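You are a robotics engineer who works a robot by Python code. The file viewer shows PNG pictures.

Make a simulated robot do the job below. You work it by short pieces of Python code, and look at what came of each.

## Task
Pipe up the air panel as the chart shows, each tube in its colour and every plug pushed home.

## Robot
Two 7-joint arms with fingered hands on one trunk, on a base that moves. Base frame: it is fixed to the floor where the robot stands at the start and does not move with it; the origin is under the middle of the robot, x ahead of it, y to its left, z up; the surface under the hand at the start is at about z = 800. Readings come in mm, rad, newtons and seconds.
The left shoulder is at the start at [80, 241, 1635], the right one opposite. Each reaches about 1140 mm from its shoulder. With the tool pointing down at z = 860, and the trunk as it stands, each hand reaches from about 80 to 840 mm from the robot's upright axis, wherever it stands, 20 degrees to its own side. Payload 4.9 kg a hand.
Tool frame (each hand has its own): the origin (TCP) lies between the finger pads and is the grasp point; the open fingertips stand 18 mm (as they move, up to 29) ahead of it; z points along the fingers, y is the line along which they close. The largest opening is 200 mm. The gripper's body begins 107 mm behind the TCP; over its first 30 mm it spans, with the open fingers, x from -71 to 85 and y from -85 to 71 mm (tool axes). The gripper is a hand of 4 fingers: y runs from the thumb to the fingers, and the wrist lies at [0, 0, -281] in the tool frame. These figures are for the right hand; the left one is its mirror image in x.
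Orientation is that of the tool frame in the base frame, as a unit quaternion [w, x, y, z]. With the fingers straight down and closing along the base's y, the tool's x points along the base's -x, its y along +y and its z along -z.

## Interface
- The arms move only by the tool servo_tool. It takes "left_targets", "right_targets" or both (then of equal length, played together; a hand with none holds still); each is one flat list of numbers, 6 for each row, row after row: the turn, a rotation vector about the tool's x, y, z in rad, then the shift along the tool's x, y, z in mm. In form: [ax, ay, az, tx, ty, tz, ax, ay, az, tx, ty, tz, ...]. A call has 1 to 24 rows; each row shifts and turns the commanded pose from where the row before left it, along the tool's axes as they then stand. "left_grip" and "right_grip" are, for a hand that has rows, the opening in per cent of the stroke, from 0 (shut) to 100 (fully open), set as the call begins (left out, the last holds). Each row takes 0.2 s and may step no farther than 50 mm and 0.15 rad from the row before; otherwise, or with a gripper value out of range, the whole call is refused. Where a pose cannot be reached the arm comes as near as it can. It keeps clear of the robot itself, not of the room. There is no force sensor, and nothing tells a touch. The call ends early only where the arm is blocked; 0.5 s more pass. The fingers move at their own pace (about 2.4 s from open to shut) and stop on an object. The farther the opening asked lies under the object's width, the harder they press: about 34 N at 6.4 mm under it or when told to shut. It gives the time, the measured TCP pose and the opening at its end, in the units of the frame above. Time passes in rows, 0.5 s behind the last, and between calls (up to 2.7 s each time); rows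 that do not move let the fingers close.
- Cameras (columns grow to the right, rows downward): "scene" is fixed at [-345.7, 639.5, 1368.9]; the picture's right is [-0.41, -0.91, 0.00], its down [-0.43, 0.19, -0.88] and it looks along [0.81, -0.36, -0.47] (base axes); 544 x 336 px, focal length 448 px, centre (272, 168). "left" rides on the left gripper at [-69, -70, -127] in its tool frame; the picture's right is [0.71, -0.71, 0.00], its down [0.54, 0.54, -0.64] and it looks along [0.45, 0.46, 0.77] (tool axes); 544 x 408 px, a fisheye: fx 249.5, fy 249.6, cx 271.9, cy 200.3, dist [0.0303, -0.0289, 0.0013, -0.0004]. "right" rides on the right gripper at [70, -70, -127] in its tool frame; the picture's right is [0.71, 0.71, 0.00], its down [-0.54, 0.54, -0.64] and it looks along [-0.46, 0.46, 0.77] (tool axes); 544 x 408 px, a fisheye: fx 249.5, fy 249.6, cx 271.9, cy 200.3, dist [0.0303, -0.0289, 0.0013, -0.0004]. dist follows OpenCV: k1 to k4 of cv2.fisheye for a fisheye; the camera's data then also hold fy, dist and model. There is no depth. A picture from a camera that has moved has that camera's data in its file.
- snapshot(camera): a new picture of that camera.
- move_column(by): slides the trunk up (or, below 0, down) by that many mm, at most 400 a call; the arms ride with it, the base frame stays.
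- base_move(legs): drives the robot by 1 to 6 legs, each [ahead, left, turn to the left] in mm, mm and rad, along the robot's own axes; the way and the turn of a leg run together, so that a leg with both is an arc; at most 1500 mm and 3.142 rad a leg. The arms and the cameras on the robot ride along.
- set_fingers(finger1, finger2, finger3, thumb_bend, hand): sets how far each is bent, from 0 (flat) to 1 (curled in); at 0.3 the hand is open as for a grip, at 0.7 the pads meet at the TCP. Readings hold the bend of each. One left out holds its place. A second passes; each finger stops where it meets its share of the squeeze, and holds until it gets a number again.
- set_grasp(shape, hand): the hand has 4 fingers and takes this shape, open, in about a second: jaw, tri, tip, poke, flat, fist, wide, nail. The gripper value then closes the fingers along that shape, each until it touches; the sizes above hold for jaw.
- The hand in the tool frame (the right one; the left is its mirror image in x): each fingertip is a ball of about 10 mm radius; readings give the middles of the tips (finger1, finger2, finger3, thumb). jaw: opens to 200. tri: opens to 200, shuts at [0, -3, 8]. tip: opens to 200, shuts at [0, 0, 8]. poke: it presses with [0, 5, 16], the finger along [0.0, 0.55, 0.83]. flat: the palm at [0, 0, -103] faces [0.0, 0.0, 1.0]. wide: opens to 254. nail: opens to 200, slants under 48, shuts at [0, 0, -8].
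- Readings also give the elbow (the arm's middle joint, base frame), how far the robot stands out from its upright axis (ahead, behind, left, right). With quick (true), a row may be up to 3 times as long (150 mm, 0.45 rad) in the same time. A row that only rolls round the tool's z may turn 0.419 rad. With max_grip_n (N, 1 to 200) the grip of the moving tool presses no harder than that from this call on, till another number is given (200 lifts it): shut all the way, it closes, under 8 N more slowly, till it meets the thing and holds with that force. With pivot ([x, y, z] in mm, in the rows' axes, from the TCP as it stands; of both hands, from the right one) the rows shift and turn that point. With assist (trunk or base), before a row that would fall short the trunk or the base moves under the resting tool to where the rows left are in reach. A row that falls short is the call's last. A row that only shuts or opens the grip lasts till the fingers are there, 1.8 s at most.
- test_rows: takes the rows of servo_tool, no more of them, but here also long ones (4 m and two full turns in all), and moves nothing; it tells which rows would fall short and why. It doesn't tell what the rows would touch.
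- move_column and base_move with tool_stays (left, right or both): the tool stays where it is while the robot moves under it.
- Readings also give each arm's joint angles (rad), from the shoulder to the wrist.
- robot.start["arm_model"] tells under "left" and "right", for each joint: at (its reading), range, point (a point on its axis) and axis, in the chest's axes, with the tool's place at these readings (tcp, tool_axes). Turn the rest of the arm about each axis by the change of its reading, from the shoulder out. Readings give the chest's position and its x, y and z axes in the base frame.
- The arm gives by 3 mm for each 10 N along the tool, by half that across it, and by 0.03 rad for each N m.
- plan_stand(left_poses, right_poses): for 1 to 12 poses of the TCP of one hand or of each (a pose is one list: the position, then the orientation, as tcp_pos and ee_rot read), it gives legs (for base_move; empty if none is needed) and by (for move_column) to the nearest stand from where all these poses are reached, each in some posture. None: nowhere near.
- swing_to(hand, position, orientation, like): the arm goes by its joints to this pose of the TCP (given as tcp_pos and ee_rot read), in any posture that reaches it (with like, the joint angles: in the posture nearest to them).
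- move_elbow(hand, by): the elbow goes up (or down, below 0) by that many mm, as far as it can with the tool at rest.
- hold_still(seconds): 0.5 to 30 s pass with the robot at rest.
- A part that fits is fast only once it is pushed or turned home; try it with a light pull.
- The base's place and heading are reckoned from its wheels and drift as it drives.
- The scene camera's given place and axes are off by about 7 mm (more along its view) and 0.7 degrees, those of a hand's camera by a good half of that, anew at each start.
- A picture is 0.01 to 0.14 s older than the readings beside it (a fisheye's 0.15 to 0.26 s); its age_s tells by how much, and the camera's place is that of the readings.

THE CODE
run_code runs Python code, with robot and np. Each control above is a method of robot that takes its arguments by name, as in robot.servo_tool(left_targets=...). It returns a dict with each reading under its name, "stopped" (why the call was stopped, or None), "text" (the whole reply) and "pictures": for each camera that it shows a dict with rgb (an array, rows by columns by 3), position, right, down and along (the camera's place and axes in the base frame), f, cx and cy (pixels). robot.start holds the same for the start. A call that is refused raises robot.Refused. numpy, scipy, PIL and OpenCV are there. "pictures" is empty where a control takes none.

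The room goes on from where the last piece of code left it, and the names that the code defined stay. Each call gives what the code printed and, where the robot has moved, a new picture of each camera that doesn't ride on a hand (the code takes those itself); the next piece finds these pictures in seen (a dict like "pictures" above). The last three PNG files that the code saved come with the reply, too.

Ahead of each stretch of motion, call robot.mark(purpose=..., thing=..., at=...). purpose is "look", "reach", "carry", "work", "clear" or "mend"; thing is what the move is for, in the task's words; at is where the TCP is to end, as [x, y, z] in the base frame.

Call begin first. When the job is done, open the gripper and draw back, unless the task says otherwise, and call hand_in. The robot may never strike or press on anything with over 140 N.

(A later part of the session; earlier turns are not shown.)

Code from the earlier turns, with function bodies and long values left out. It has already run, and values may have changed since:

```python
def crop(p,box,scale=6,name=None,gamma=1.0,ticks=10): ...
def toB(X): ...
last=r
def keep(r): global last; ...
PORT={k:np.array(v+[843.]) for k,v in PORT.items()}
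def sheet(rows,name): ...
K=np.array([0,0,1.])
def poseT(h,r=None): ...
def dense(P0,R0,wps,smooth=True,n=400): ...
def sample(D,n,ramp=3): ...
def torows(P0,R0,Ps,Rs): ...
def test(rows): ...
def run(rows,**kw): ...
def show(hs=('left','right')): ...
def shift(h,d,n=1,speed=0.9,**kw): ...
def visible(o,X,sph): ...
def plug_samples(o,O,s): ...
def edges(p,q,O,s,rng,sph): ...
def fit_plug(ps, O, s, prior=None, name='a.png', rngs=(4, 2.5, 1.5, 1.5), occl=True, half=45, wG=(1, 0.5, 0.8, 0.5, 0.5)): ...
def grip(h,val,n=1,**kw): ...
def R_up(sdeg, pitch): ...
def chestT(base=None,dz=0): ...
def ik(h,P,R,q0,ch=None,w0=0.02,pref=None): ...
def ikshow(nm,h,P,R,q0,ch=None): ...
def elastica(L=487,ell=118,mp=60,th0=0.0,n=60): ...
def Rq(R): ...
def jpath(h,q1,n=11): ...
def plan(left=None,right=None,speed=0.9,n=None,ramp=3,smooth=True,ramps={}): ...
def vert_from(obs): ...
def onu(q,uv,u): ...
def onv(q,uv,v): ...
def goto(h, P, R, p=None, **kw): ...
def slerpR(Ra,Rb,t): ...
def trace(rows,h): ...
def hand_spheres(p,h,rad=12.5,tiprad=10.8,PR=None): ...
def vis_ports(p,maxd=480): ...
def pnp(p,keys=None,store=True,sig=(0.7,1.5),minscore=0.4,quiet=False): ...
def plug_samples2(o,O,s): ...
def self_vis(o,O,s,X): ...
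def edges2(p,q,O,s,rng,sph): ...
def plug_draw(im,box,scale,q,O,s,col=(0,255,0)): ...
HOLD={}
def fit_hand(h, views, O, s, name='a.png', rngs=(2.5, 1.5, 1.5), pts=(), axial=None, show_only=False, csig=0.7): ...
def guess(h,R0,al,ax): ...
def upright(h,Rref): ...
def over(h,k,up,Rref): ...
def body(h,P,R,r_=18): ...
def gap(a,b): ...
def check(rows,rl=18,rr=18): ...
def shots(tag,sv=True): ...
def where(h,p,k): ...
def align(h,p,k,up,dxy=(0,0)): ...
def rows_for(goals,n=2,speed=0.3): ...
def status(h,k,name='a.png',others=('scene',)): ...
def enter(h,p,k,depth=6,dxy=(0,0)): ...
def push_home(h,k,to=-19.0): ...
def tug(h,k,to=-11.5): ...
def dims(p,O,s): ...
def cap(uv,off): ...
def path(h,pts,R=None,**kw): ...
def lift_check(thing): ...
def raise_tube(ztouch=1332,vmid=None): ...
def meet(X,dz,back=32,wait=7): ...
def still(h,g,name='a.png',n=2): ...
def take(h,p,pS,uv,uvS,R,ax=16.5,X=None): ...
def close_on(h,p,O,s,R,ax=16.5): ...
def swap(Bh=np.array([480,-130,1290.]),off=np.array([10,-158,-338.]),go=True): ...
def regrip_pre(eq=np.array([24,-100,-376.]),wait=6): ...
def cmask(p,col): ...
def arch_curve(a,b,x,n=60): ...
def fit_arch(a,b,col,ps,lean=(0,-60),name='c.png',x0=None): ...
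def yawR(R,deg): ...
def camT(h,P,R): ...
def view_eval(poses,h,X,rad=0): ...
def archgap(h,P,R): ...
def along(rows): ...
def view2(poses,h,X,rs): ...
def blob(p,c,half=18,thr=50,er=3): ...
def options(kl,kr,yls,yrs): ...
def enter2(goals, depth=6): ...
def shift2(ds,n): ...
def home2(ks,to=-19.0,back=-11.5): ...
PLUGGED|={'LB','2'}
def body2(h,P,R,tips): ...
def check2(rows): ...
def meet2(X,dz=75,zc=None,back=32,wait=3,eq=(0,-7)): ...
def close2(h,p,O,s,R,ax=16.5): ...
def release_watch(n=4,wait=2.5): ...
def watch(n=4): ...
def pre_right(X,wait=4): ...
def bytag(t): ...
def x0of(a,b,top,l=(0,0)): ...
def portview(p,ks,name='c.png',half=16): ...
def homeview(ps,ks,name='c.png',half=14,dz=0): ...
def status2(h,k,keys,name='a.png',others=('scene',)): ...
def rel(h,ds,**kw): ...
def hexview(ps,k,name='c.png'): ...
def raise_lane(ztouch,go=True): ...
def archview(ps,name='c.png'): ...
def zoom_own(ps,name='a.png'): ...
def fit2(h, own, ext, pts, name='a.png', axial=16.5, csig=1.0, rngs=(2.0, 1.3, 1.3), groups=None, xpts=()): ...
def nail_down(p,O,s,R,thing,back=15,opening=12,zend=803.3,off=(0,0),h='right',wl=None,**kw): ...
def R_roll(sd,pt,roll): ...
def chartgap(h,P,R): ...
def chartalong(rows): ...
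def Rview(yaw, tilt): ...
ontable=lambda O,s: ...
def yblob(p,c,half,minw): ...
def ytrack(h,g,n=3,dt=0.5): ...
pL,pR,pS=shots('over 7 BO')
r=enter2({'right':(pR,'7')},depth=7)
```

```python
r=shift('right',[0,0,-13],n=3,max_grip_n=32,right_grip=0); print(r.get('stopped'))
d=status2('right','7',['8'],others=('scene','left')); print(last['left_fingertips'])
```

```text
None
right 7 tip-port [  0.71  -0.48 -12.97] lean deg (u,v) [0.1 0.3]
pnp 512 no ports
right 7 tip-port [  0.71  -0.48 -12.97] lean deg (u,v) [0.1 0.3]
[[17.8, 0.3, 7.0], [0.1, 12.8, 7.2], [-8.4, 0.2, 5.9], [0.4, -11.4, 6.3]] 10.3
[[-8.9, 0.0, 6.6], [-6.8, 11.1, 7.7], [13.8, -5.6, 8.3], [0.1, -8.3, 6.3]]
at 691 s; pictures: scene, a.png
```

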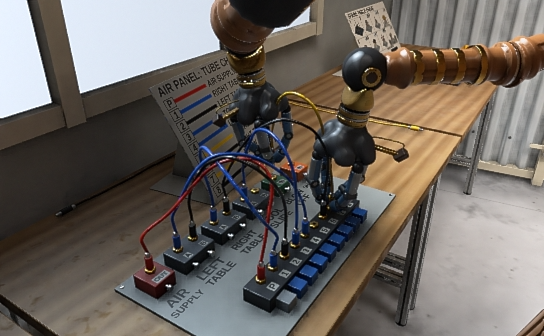

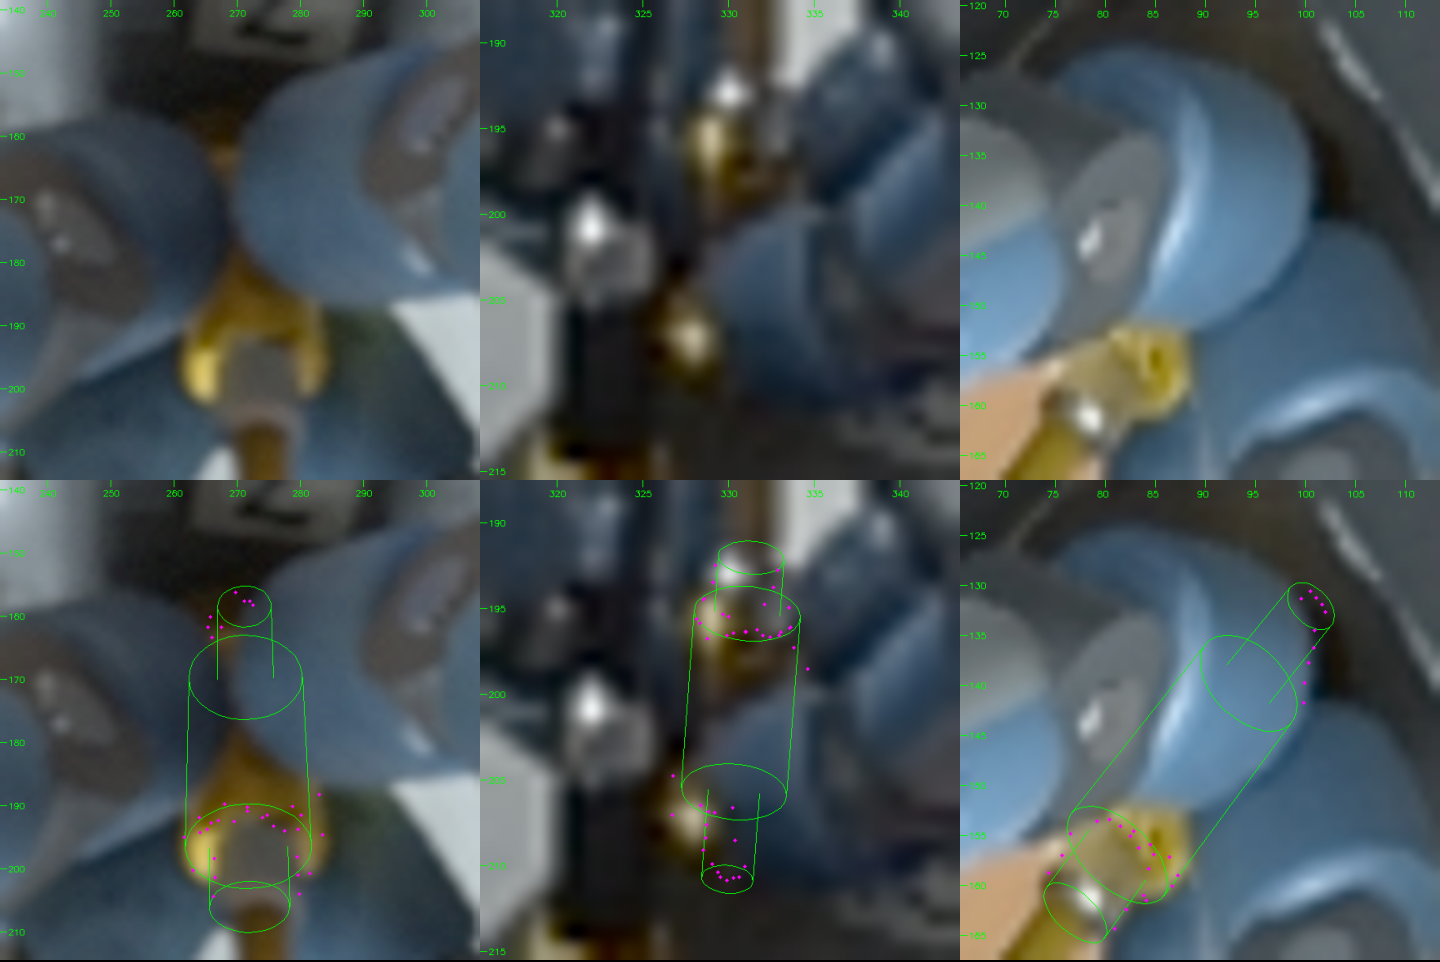

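```python
r=shift('right',[0,0,10.5],n=2); print(r.get('stopped'))
d=status2('right','7',['8'],others=('scene','left')); print(last['left_fingertips'])
```

```text
None
right 7 tip-port [ -0.6   -0.62 -12.31] lean deg (u,v) [-0.1  0.2]
pnp 515 no ports
right 7 tip-port [ -0.6   -0.62 -12.31] lean deg (u,v) [-0.1  0.2]
[[18.1, 0.0, 7.8], [0.1, 12.8, 7.2], [-8.3, -0.6, 6.9], [0.4, -11.4, 6.3]] 10.2
[[-8.9, 0.0, 6.6], [-6.8, 11.1, 7.7], [13.8, -5.6, 8.3], [0.1, -8.3, 6.3]]
at 691 s; pictures: scene, a.png
```

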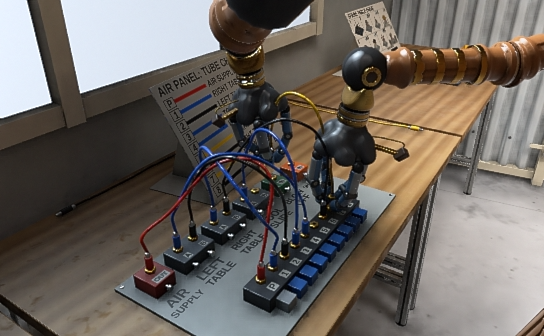

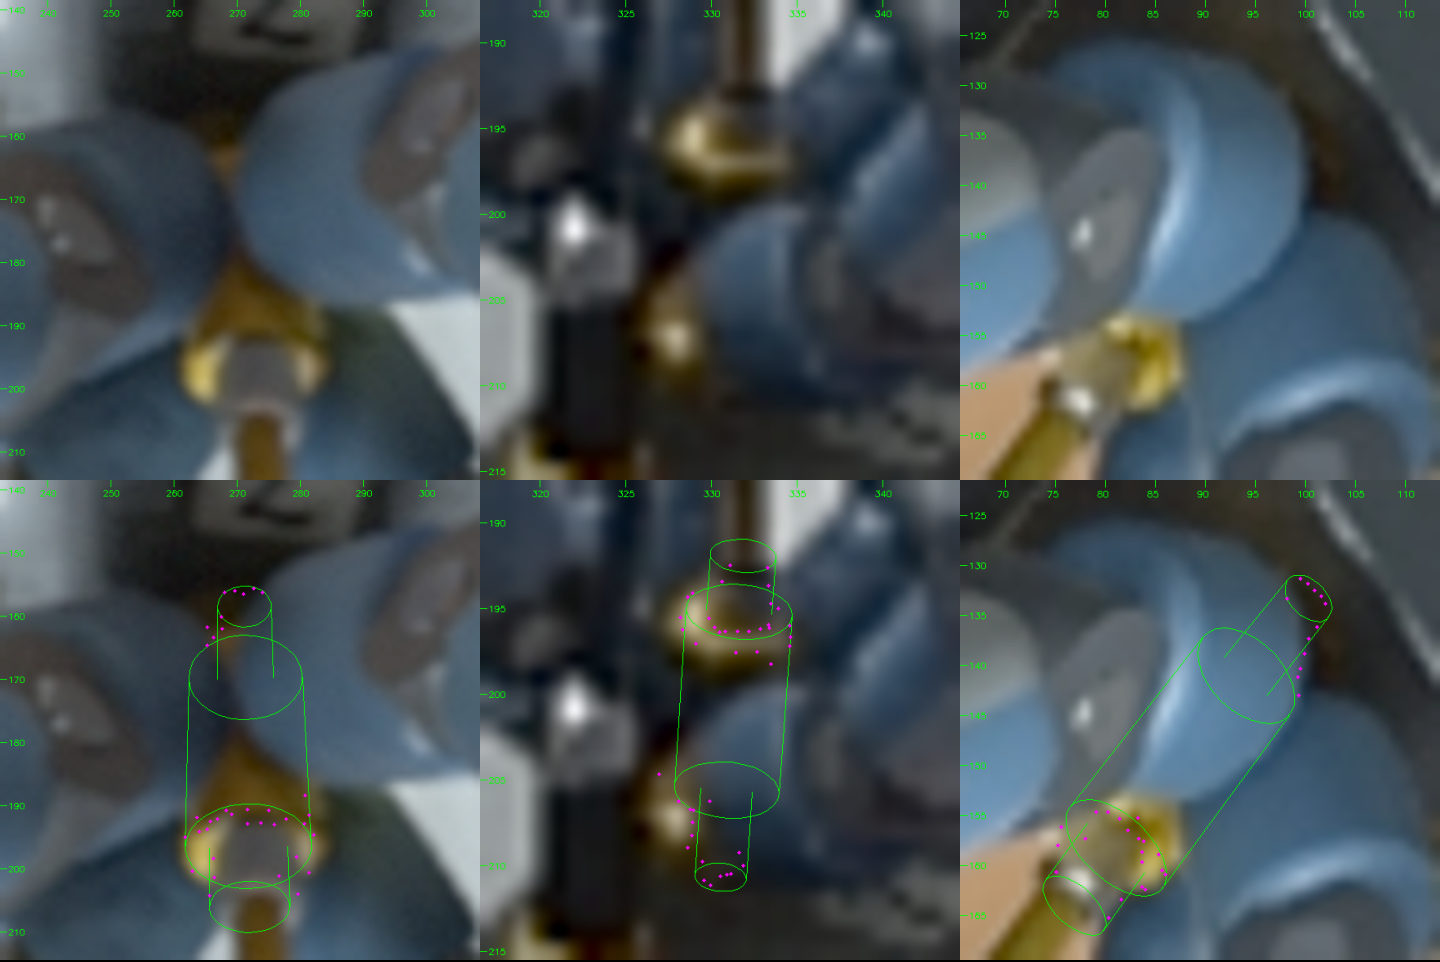

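```python
PLUGGED.add('7')
PLc,RLc=poseT('left'); Xs=PORT['BO']+K*28; P0,R0=poseT('right')
print(view2({'left':(PLc,RLc),'right':(P0+[-12,-3,65],R0)},'right',Xs,{'left':13,'right':38}))
for P in ([430,-170,925],[450,-190,925],[470,-200,925],[440,-150,930]):
  for yaw,tilt in ((-55,33),(-45,33),(-35,33),(-45,42)):
    ps={'left':(PLc,RLc),'right':(np.array(P,float),Rview(yaw,tilt))}
    print(P,yaw,tilt,view2(ps,'right',Xs,{'left':13,'right':38}),camT('right',*ps['right'])[0].round(),round(gap(body('left',*ps['left']),body('right',*ps['right'],38))))
```

```text
(353, -7, [219, 249], -3)
[430, -170, 925] -55 33 (346, 10, [276, 197], 36) [ 299. -257.  978.] 88
[430, -170, 925] -45 33 (346, 9, [255, 197], 41) [ 316. -279.  978.] 91
[430, -170, 925] -35 33 (344, 1, [233, 195], 46) [ 336. -297.  978.] 85
[430, -170, 925] -45 42 (346, 12, [255, 176], 41) [ 311. -283.  953.] 93
[450, -190, 925] -55 33 (343, 1, [297, 196], 41) [ 319. -277.  978.] 82
[450, -190, 925] -45 33 (345, 11, [275, 197], 46) [ 336. -299.  978.] 89
[450, -190, 925] -35 33 (345, 8, [254, 196], 51) [ 356. -317.  978.] 93
[450, -190, 925] -45 42 (345, 12, [275, 176], 46) [ 331. -303.  953.] 91
[470, -200, 925] -55 33 (336, 4, [312, 193], 45) [ 339. -287.  978.] 75
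[470, -200, 925] -45 33 (340, 3, [291, 195], 50) [ 356. -309.  978.] 80
[470, -200, 925] -35 33 (341, 11, [270, 196], 54) [ 376. -327.  978.] 88
[470, -200, 925] -45 42 (339, 6, [291, 175], 49) [ 351. -313.  953.] 85
[440, -150, 930] -55 33 (329, 10, [269, 189], 34) [ 309. -237.  983.] 70
[440, -150, 930] -45 33 (328, 10, [248, 188], 39) [ 326. -259.  983.] 69
[440, -150, 930] -35 33 (325, 8, [228, 186], 44) [ 346. -277.  983.] 62
[440, -150, 930] -45 42 (327, 6, [248, 169], 39) [ 321. -263.  958.] 70
at 691 s; pictures: none, as the robot has not moved
```

```python
P0,R0=poseT('right'); Pv=np.array([440,-175,925.]); Rv=Rview(-50,38)
robot.mark(purpose="clear",thing="plug in port 7",at=toB(Pv).round().tolist())
grip('right',19)
wr=[(P0+[0,0,30],R0),(P0+[-10,-2,56],R0),(np.array([360,-60,940.]),slerpR(R0,Rv,0.2)),(np.array([390,-140,938.]),slerpR(R0,Rv,0.7)),(Pv,Rv)]
rows=plan(right=wr,speed=0.6,ramp=2); check(rows,13,31); test(rows)
r=run(rows,right_grip=26); print(r.get('stopped')); keep(robot.hold_still(seconds=0.5)); show()
pL,pR,pS=shots('view L stem')
```

```text
dist [183, 196, 212, 207, 199, 181] gap [72, 87, 110, 112, 111, 99]
12 rows; every row is in reach
right fingertips at the last pose, as now bent (base frame): [[442.0, 84.0, 907.0], [451.0, 115.0, 932.0], [490.0, 102.0, 932.0], [481.0, 71.0, 907.0]]
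None
left [569.1 -56.3 904.9] z [-0.125 -0.162 -0.979] x [ 0.546 -0.835  0.069] q [0.379, 0.805, -1.595, 1.182, 1.059, -1.237, -1.723] elb [ 340.  279. 1325.] [0.71, 0.69, 0.68, 0.69] [[-8.4, 0.3, 7.7], [-6.2, 13.2, 7.4], [15.2, -4.8, 8.4], [0.1, -8.3, 6.3]]
right [ 440.  -174.2  925.5] z [ 0.469  0.395 -0.79 ] x [-0.883  0.18  -0.434] q [-1.299, -0.656, 0.641, 1.932, 0.37, -0.73, -0.778] elb [ -10. -529. 1259.] [0.59, 0.6, 0.6, 0.6] [[36.2, 0.5, 8.2], [0.4, 35.7, 8.1], [-36.4, 0.2, 8.0], [-0.3, -35.9, 7.6]]
t 697.1 base [-49.8 -48.4] 0.0108 chest z 1634.0
at 698 s; pictures: scene, left.png, right.png, scene.png
```

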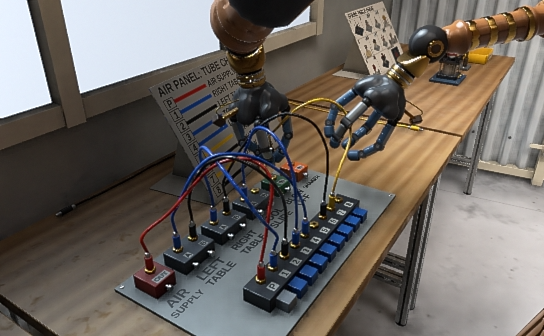

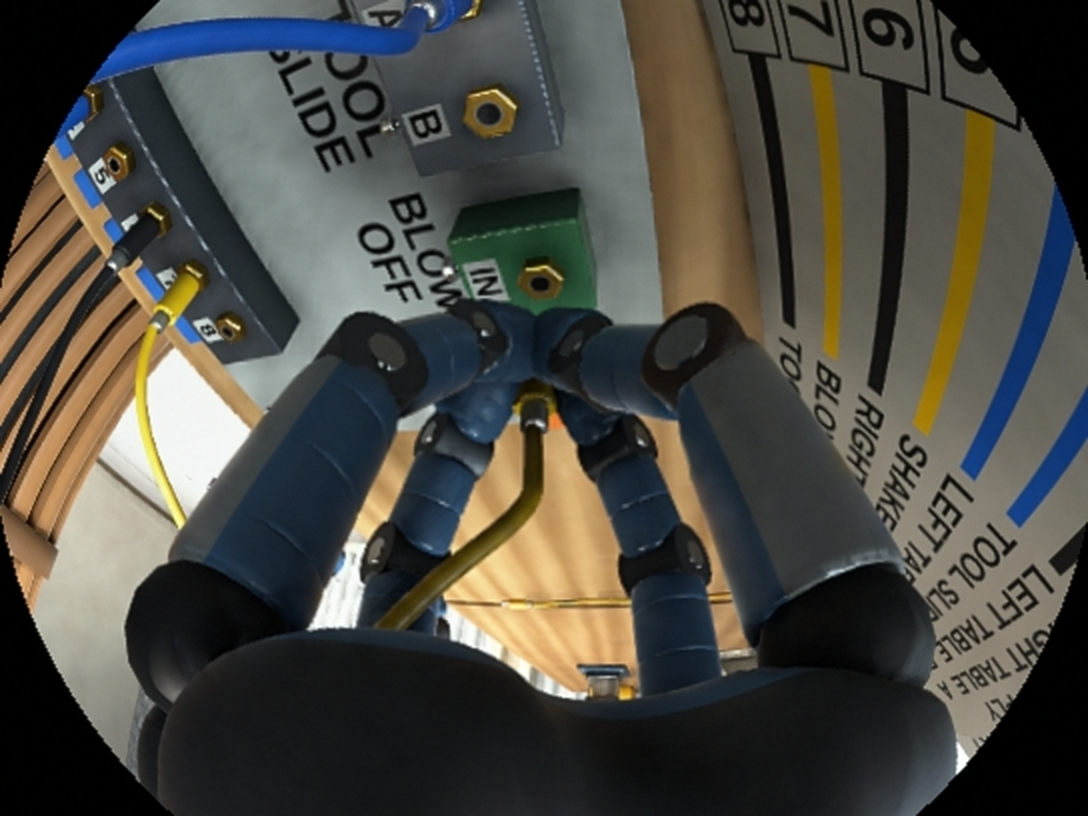

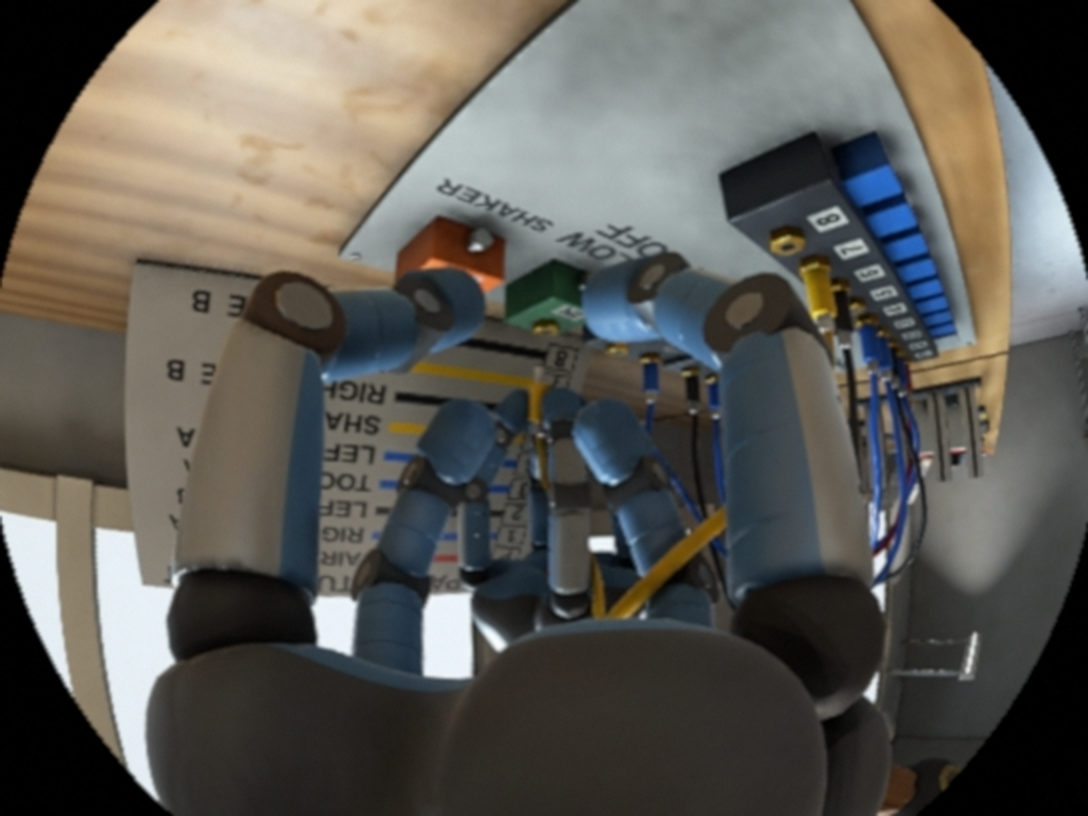

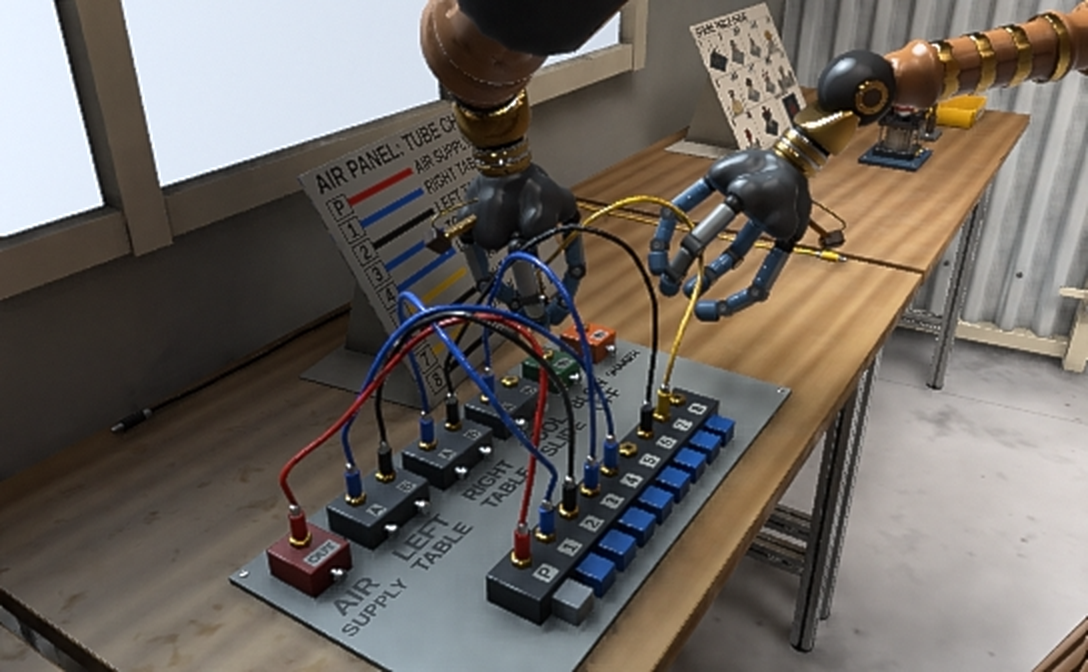

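```python
pnp(pR,keys=['8','BO','TB'],minscore=0.02); pnp(pL,keys=['5','8','TB','BO'],minscore=0.02)
sheet([[crop(pR,(252,158,290,218),16,None,0.6,ticks=2),crop(pL,(240,165,295,225),16,None,0.5,ticks=5)]],'c.png')
```

```text
pnp 519 right [-0.3  -0.39 -0.03] [ 0.4 -0.6 -0.3] {'8': 0.21, 'BO': 0.15, 'TB': 0.5}
pnp 518 left [-0.14  0.39  0.23] [ 0.5 -0.1 -0.3] {'5': 0.5, '8': 0.12, 'TB': 0.5, 'BO': 0.52}
at 698 s; pictures: c.png
```

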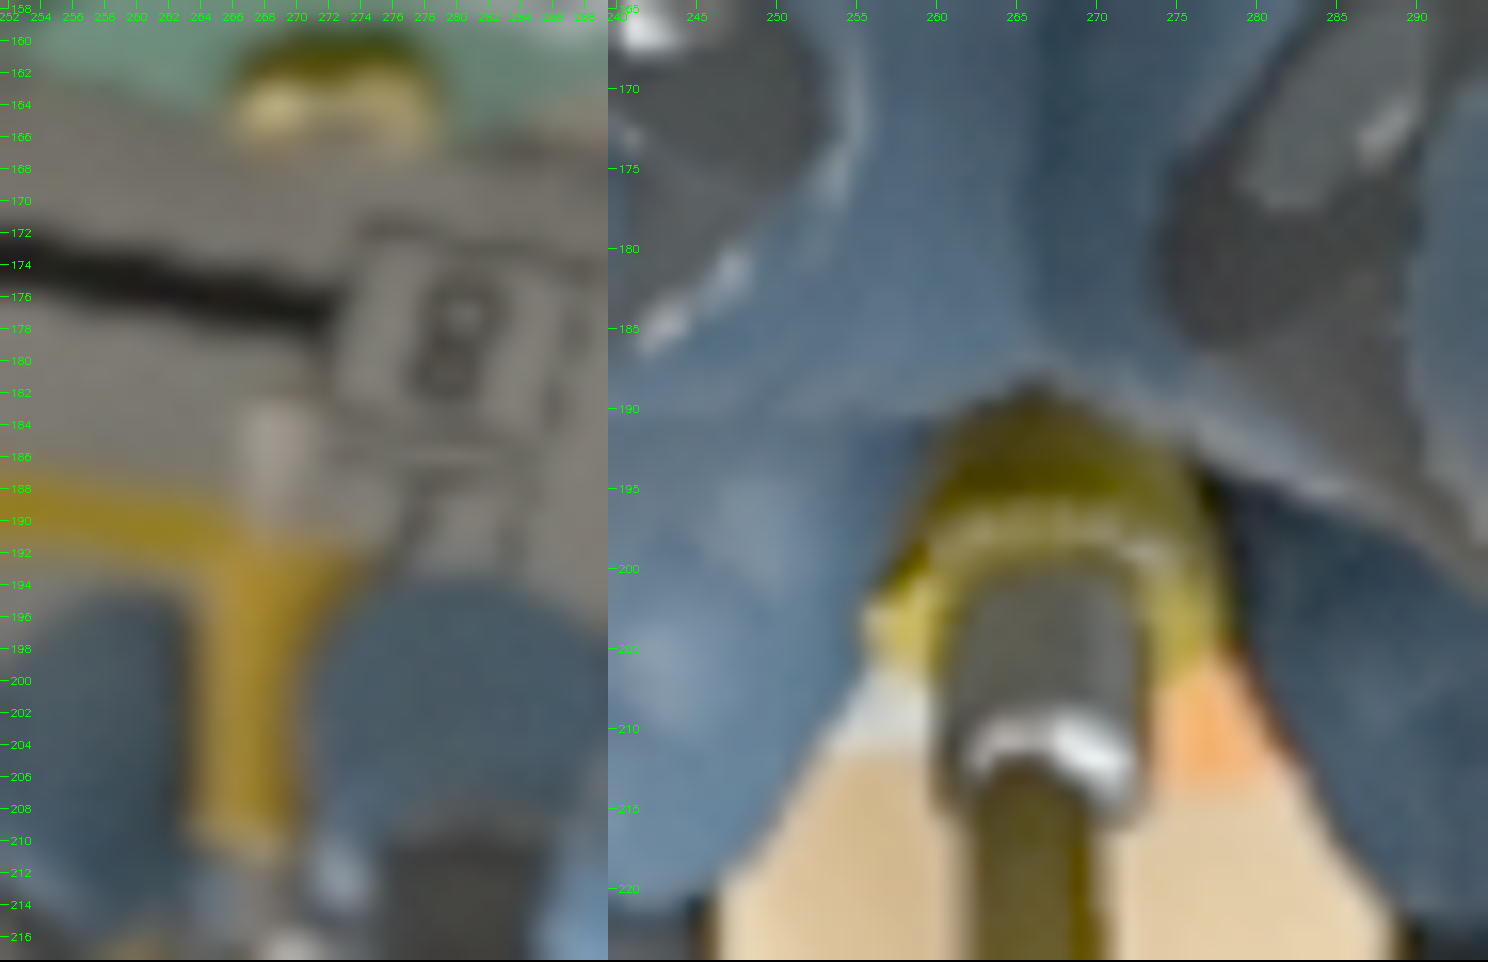

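```python
fit2('left',pL,[(pR,pL),(pS,pL)],[(-26,(266.8,203.7),.35),(-34,(266.4,214.0),.35)],groups=[(),()],name='a.png',axial=15,csig=4,xpts=[(0,13,(268.9,183.0),0.3),(0,0,(268.6,192.0),0.35),(0,-26,(268.0,210.6),0.5)])
where('left',pL,'BO'); print(last['left_fingertips'])
```

```text
left O [ 6.43  0.85 22.94] s [-0.058 -0.231  0.971] tilt 13.8 tip [ 5.68 -2.15 35.57] sd tip uvz [1.39 1.17 0.51] max 1.78 axial 15.2 off [-3.9 -1.9 -0.7] n [0, 0] res [[1.0, 0.3], [-0.3, -0.0]]
left BO tip-port [ 5.04 -2.65 24.29] lean deg (u,v) [2.2 0.7]
[[-8.4, 0.3, 7.7], [-6.2, 13.2, 7.4], [15.2, -4.8, 8.4], [0.1, -8.3, 6.3]]
at 698 s; pictures: a.png
```

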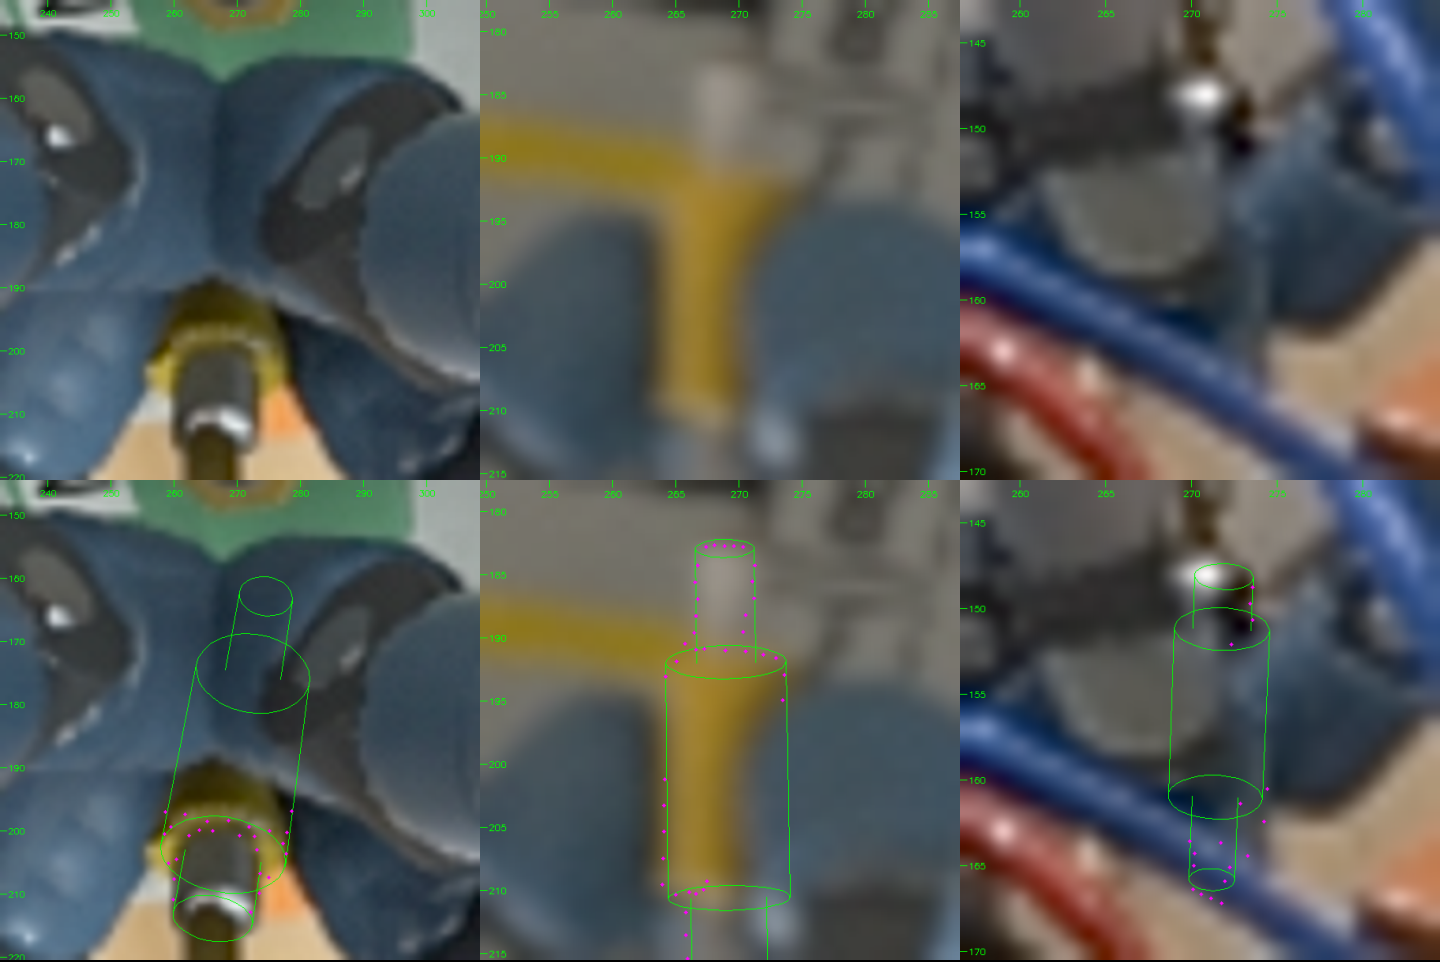

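```python
pL,pR,pS=shots('view L stem2',sv=False)
pnp(pR,keys=['8','BO','TB'],minscore=0.02); pnp(pL,keys=['5','8','TB','BO'],minscore=0.02)
sheet([[crop(pS,(260,140,286,182),22,None,0.55,ticks=2),crop(pR,(256,174,284,216),22,None,0.6,ticks=2),crop(pL,(252,182,282,224),22,None,0.5,ticks=2)]],'c.png')
hexview([pL,pR,pS],'BO',name='b.png'); print(last['left_fingertips'])
```

```text
pnp 522 right [-0.32 -0.5  -0.01] [ 0.3 -0.5 -0.5] {'8': 0.21, 'BO': 0.09, 'TB': 0.43}
pnp 521 left [-0.07  0.57  0.36] [ 0.5 -0.1  0.1] {'5': 0.39, '8': 0.18, 'TB': 0.51, 'BO': 0.49}
[[-8.4, 0.3, 7.7], [-6.2, 13.2, 7.4], [15.2, -4.8, 8.4], [0.1, -8.3, 6.3]]
at 701 s; pictures: c.png, b.png
```

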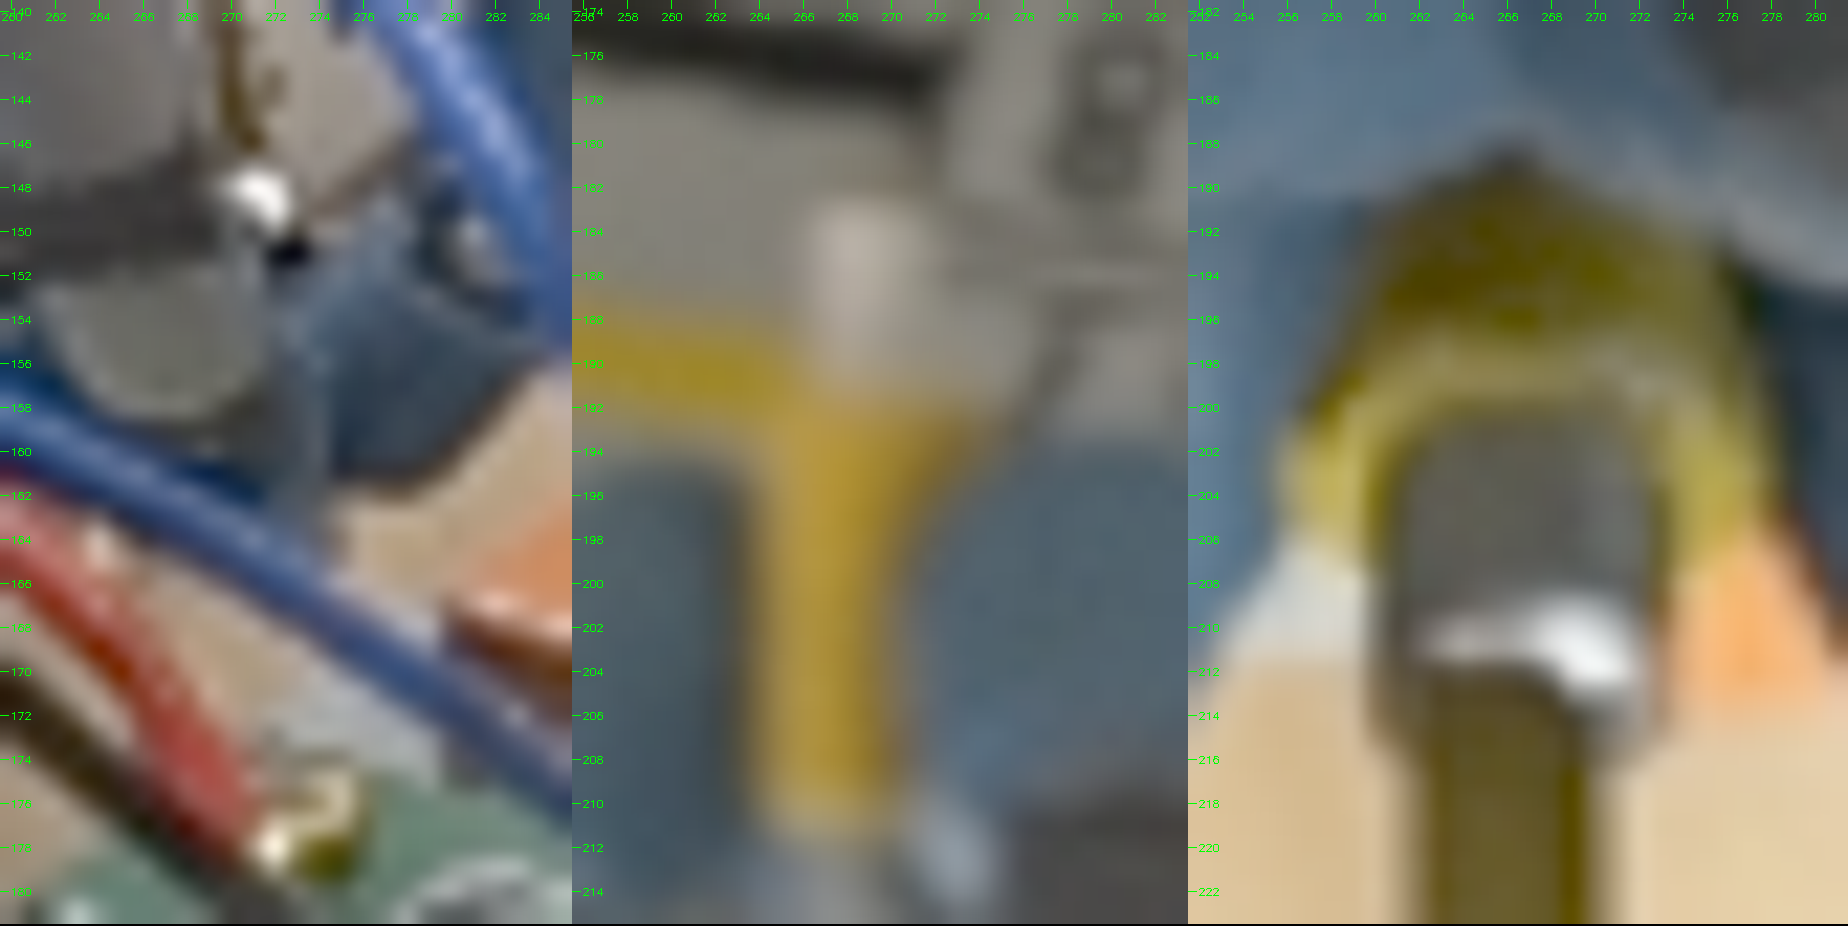

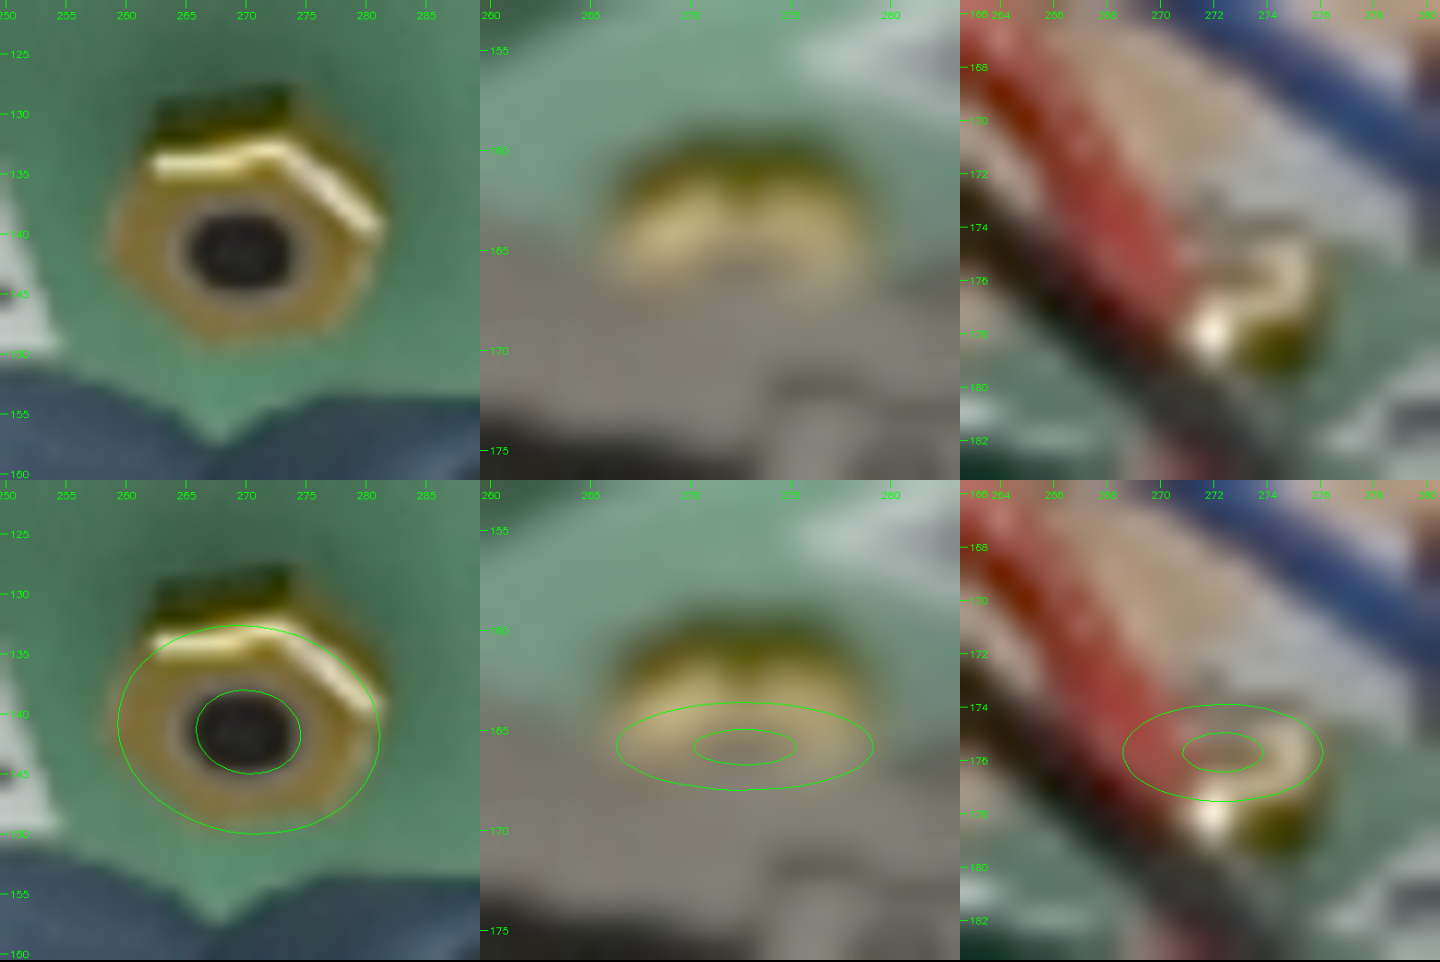

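```python
fit2('left',pL,[(pR,pL),(pS,pL)],[(-26,(266.8,203.7),.45),(-34,(266.4,214.0),.45)],groups=[(),()],name='a.png',axial=15,csig=4,xpts=[(0,13,(268.8,183.0),0.3),(0,0,(268.8,192.0),0.35),(0,-26,(268.5,210.6),0.5),(1,6,(272.7,163.5),0.4),(1,-34,(271.0,147.7),0.5)])
where('left',pL,'BO')
P0,R0,P,R=align('left',pL,'BO',7)
robot.mark(purpose="carry",thing="yellow plug to BLOW OFF",at=toB(P).round().tolist())
r=run({'left':torows(P0,R0,*sample(dense(P0,R0,[(P,R)]),4,1.2))}); keep(robot.hold_still(seconds=0.5))
pL,pR,pS=shots('near BO',sv=False)
pnp(pR,keys=['8','BO','TB'],minscore=0.02); pnp(pL,keys=['5','8','TB'],minscore=0.02); where('left',pL,'BO')
sheet([[crop(pS,(260,146,286,188),22,None,0.55,ticks=2),crop(pR,(258,160,286,202),22,None,0.6,ticks=2),crop(pL,(252,182,282,224),22,None,0.5,ticks=2)]],'c.png')
fit_hand('left',[(pL,pL),(pR,pL),(pS,pL)],*HOLD['left'],name='b.png',show_only=True); print(last['left_fingertips'])
```

```text
left O [ 6.76  3.04 23.  ] s [-0.038 -0.15   0.988] tilt 8.9 tip [ 6.27  1.09 35.84] sd tip uvz [0.96 0.83 0.42] max 1.22 axial 15.1 off [-3.9 -2.9 -0.6] n [0, 0] res [[0.6, 0.6], [-0.1, -0.2]]
left BO tip-port [ 2.69 -4.75 24.81] lean deg (u,v) [-1.1 -2.9]
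pnp 525 right [-0.33 -0.49  0.04] [ 0.4 -0.6 -0.3] {'8': 0.23, 'BO': 0.11, 'TB': 0.38}
pnp 524 left [-1.13  1.21 -0.84] [ 0.3 -0.5  0.4] {'5': 0.12, '8': 0.2, 'TB': 0.15}
left BO tip-port [-0.76 -0.57  7.77] lean deg (u,v) [-0.1 -0.6]
[[-8.4, 0.3, 7.7], [-6.2, 13.2, 7.4], [15.2, -4.8, 8.4], [0.1, -8.3, 6.3]]
at 704 s; pictures: scene, a.png, c.png, b.png
```

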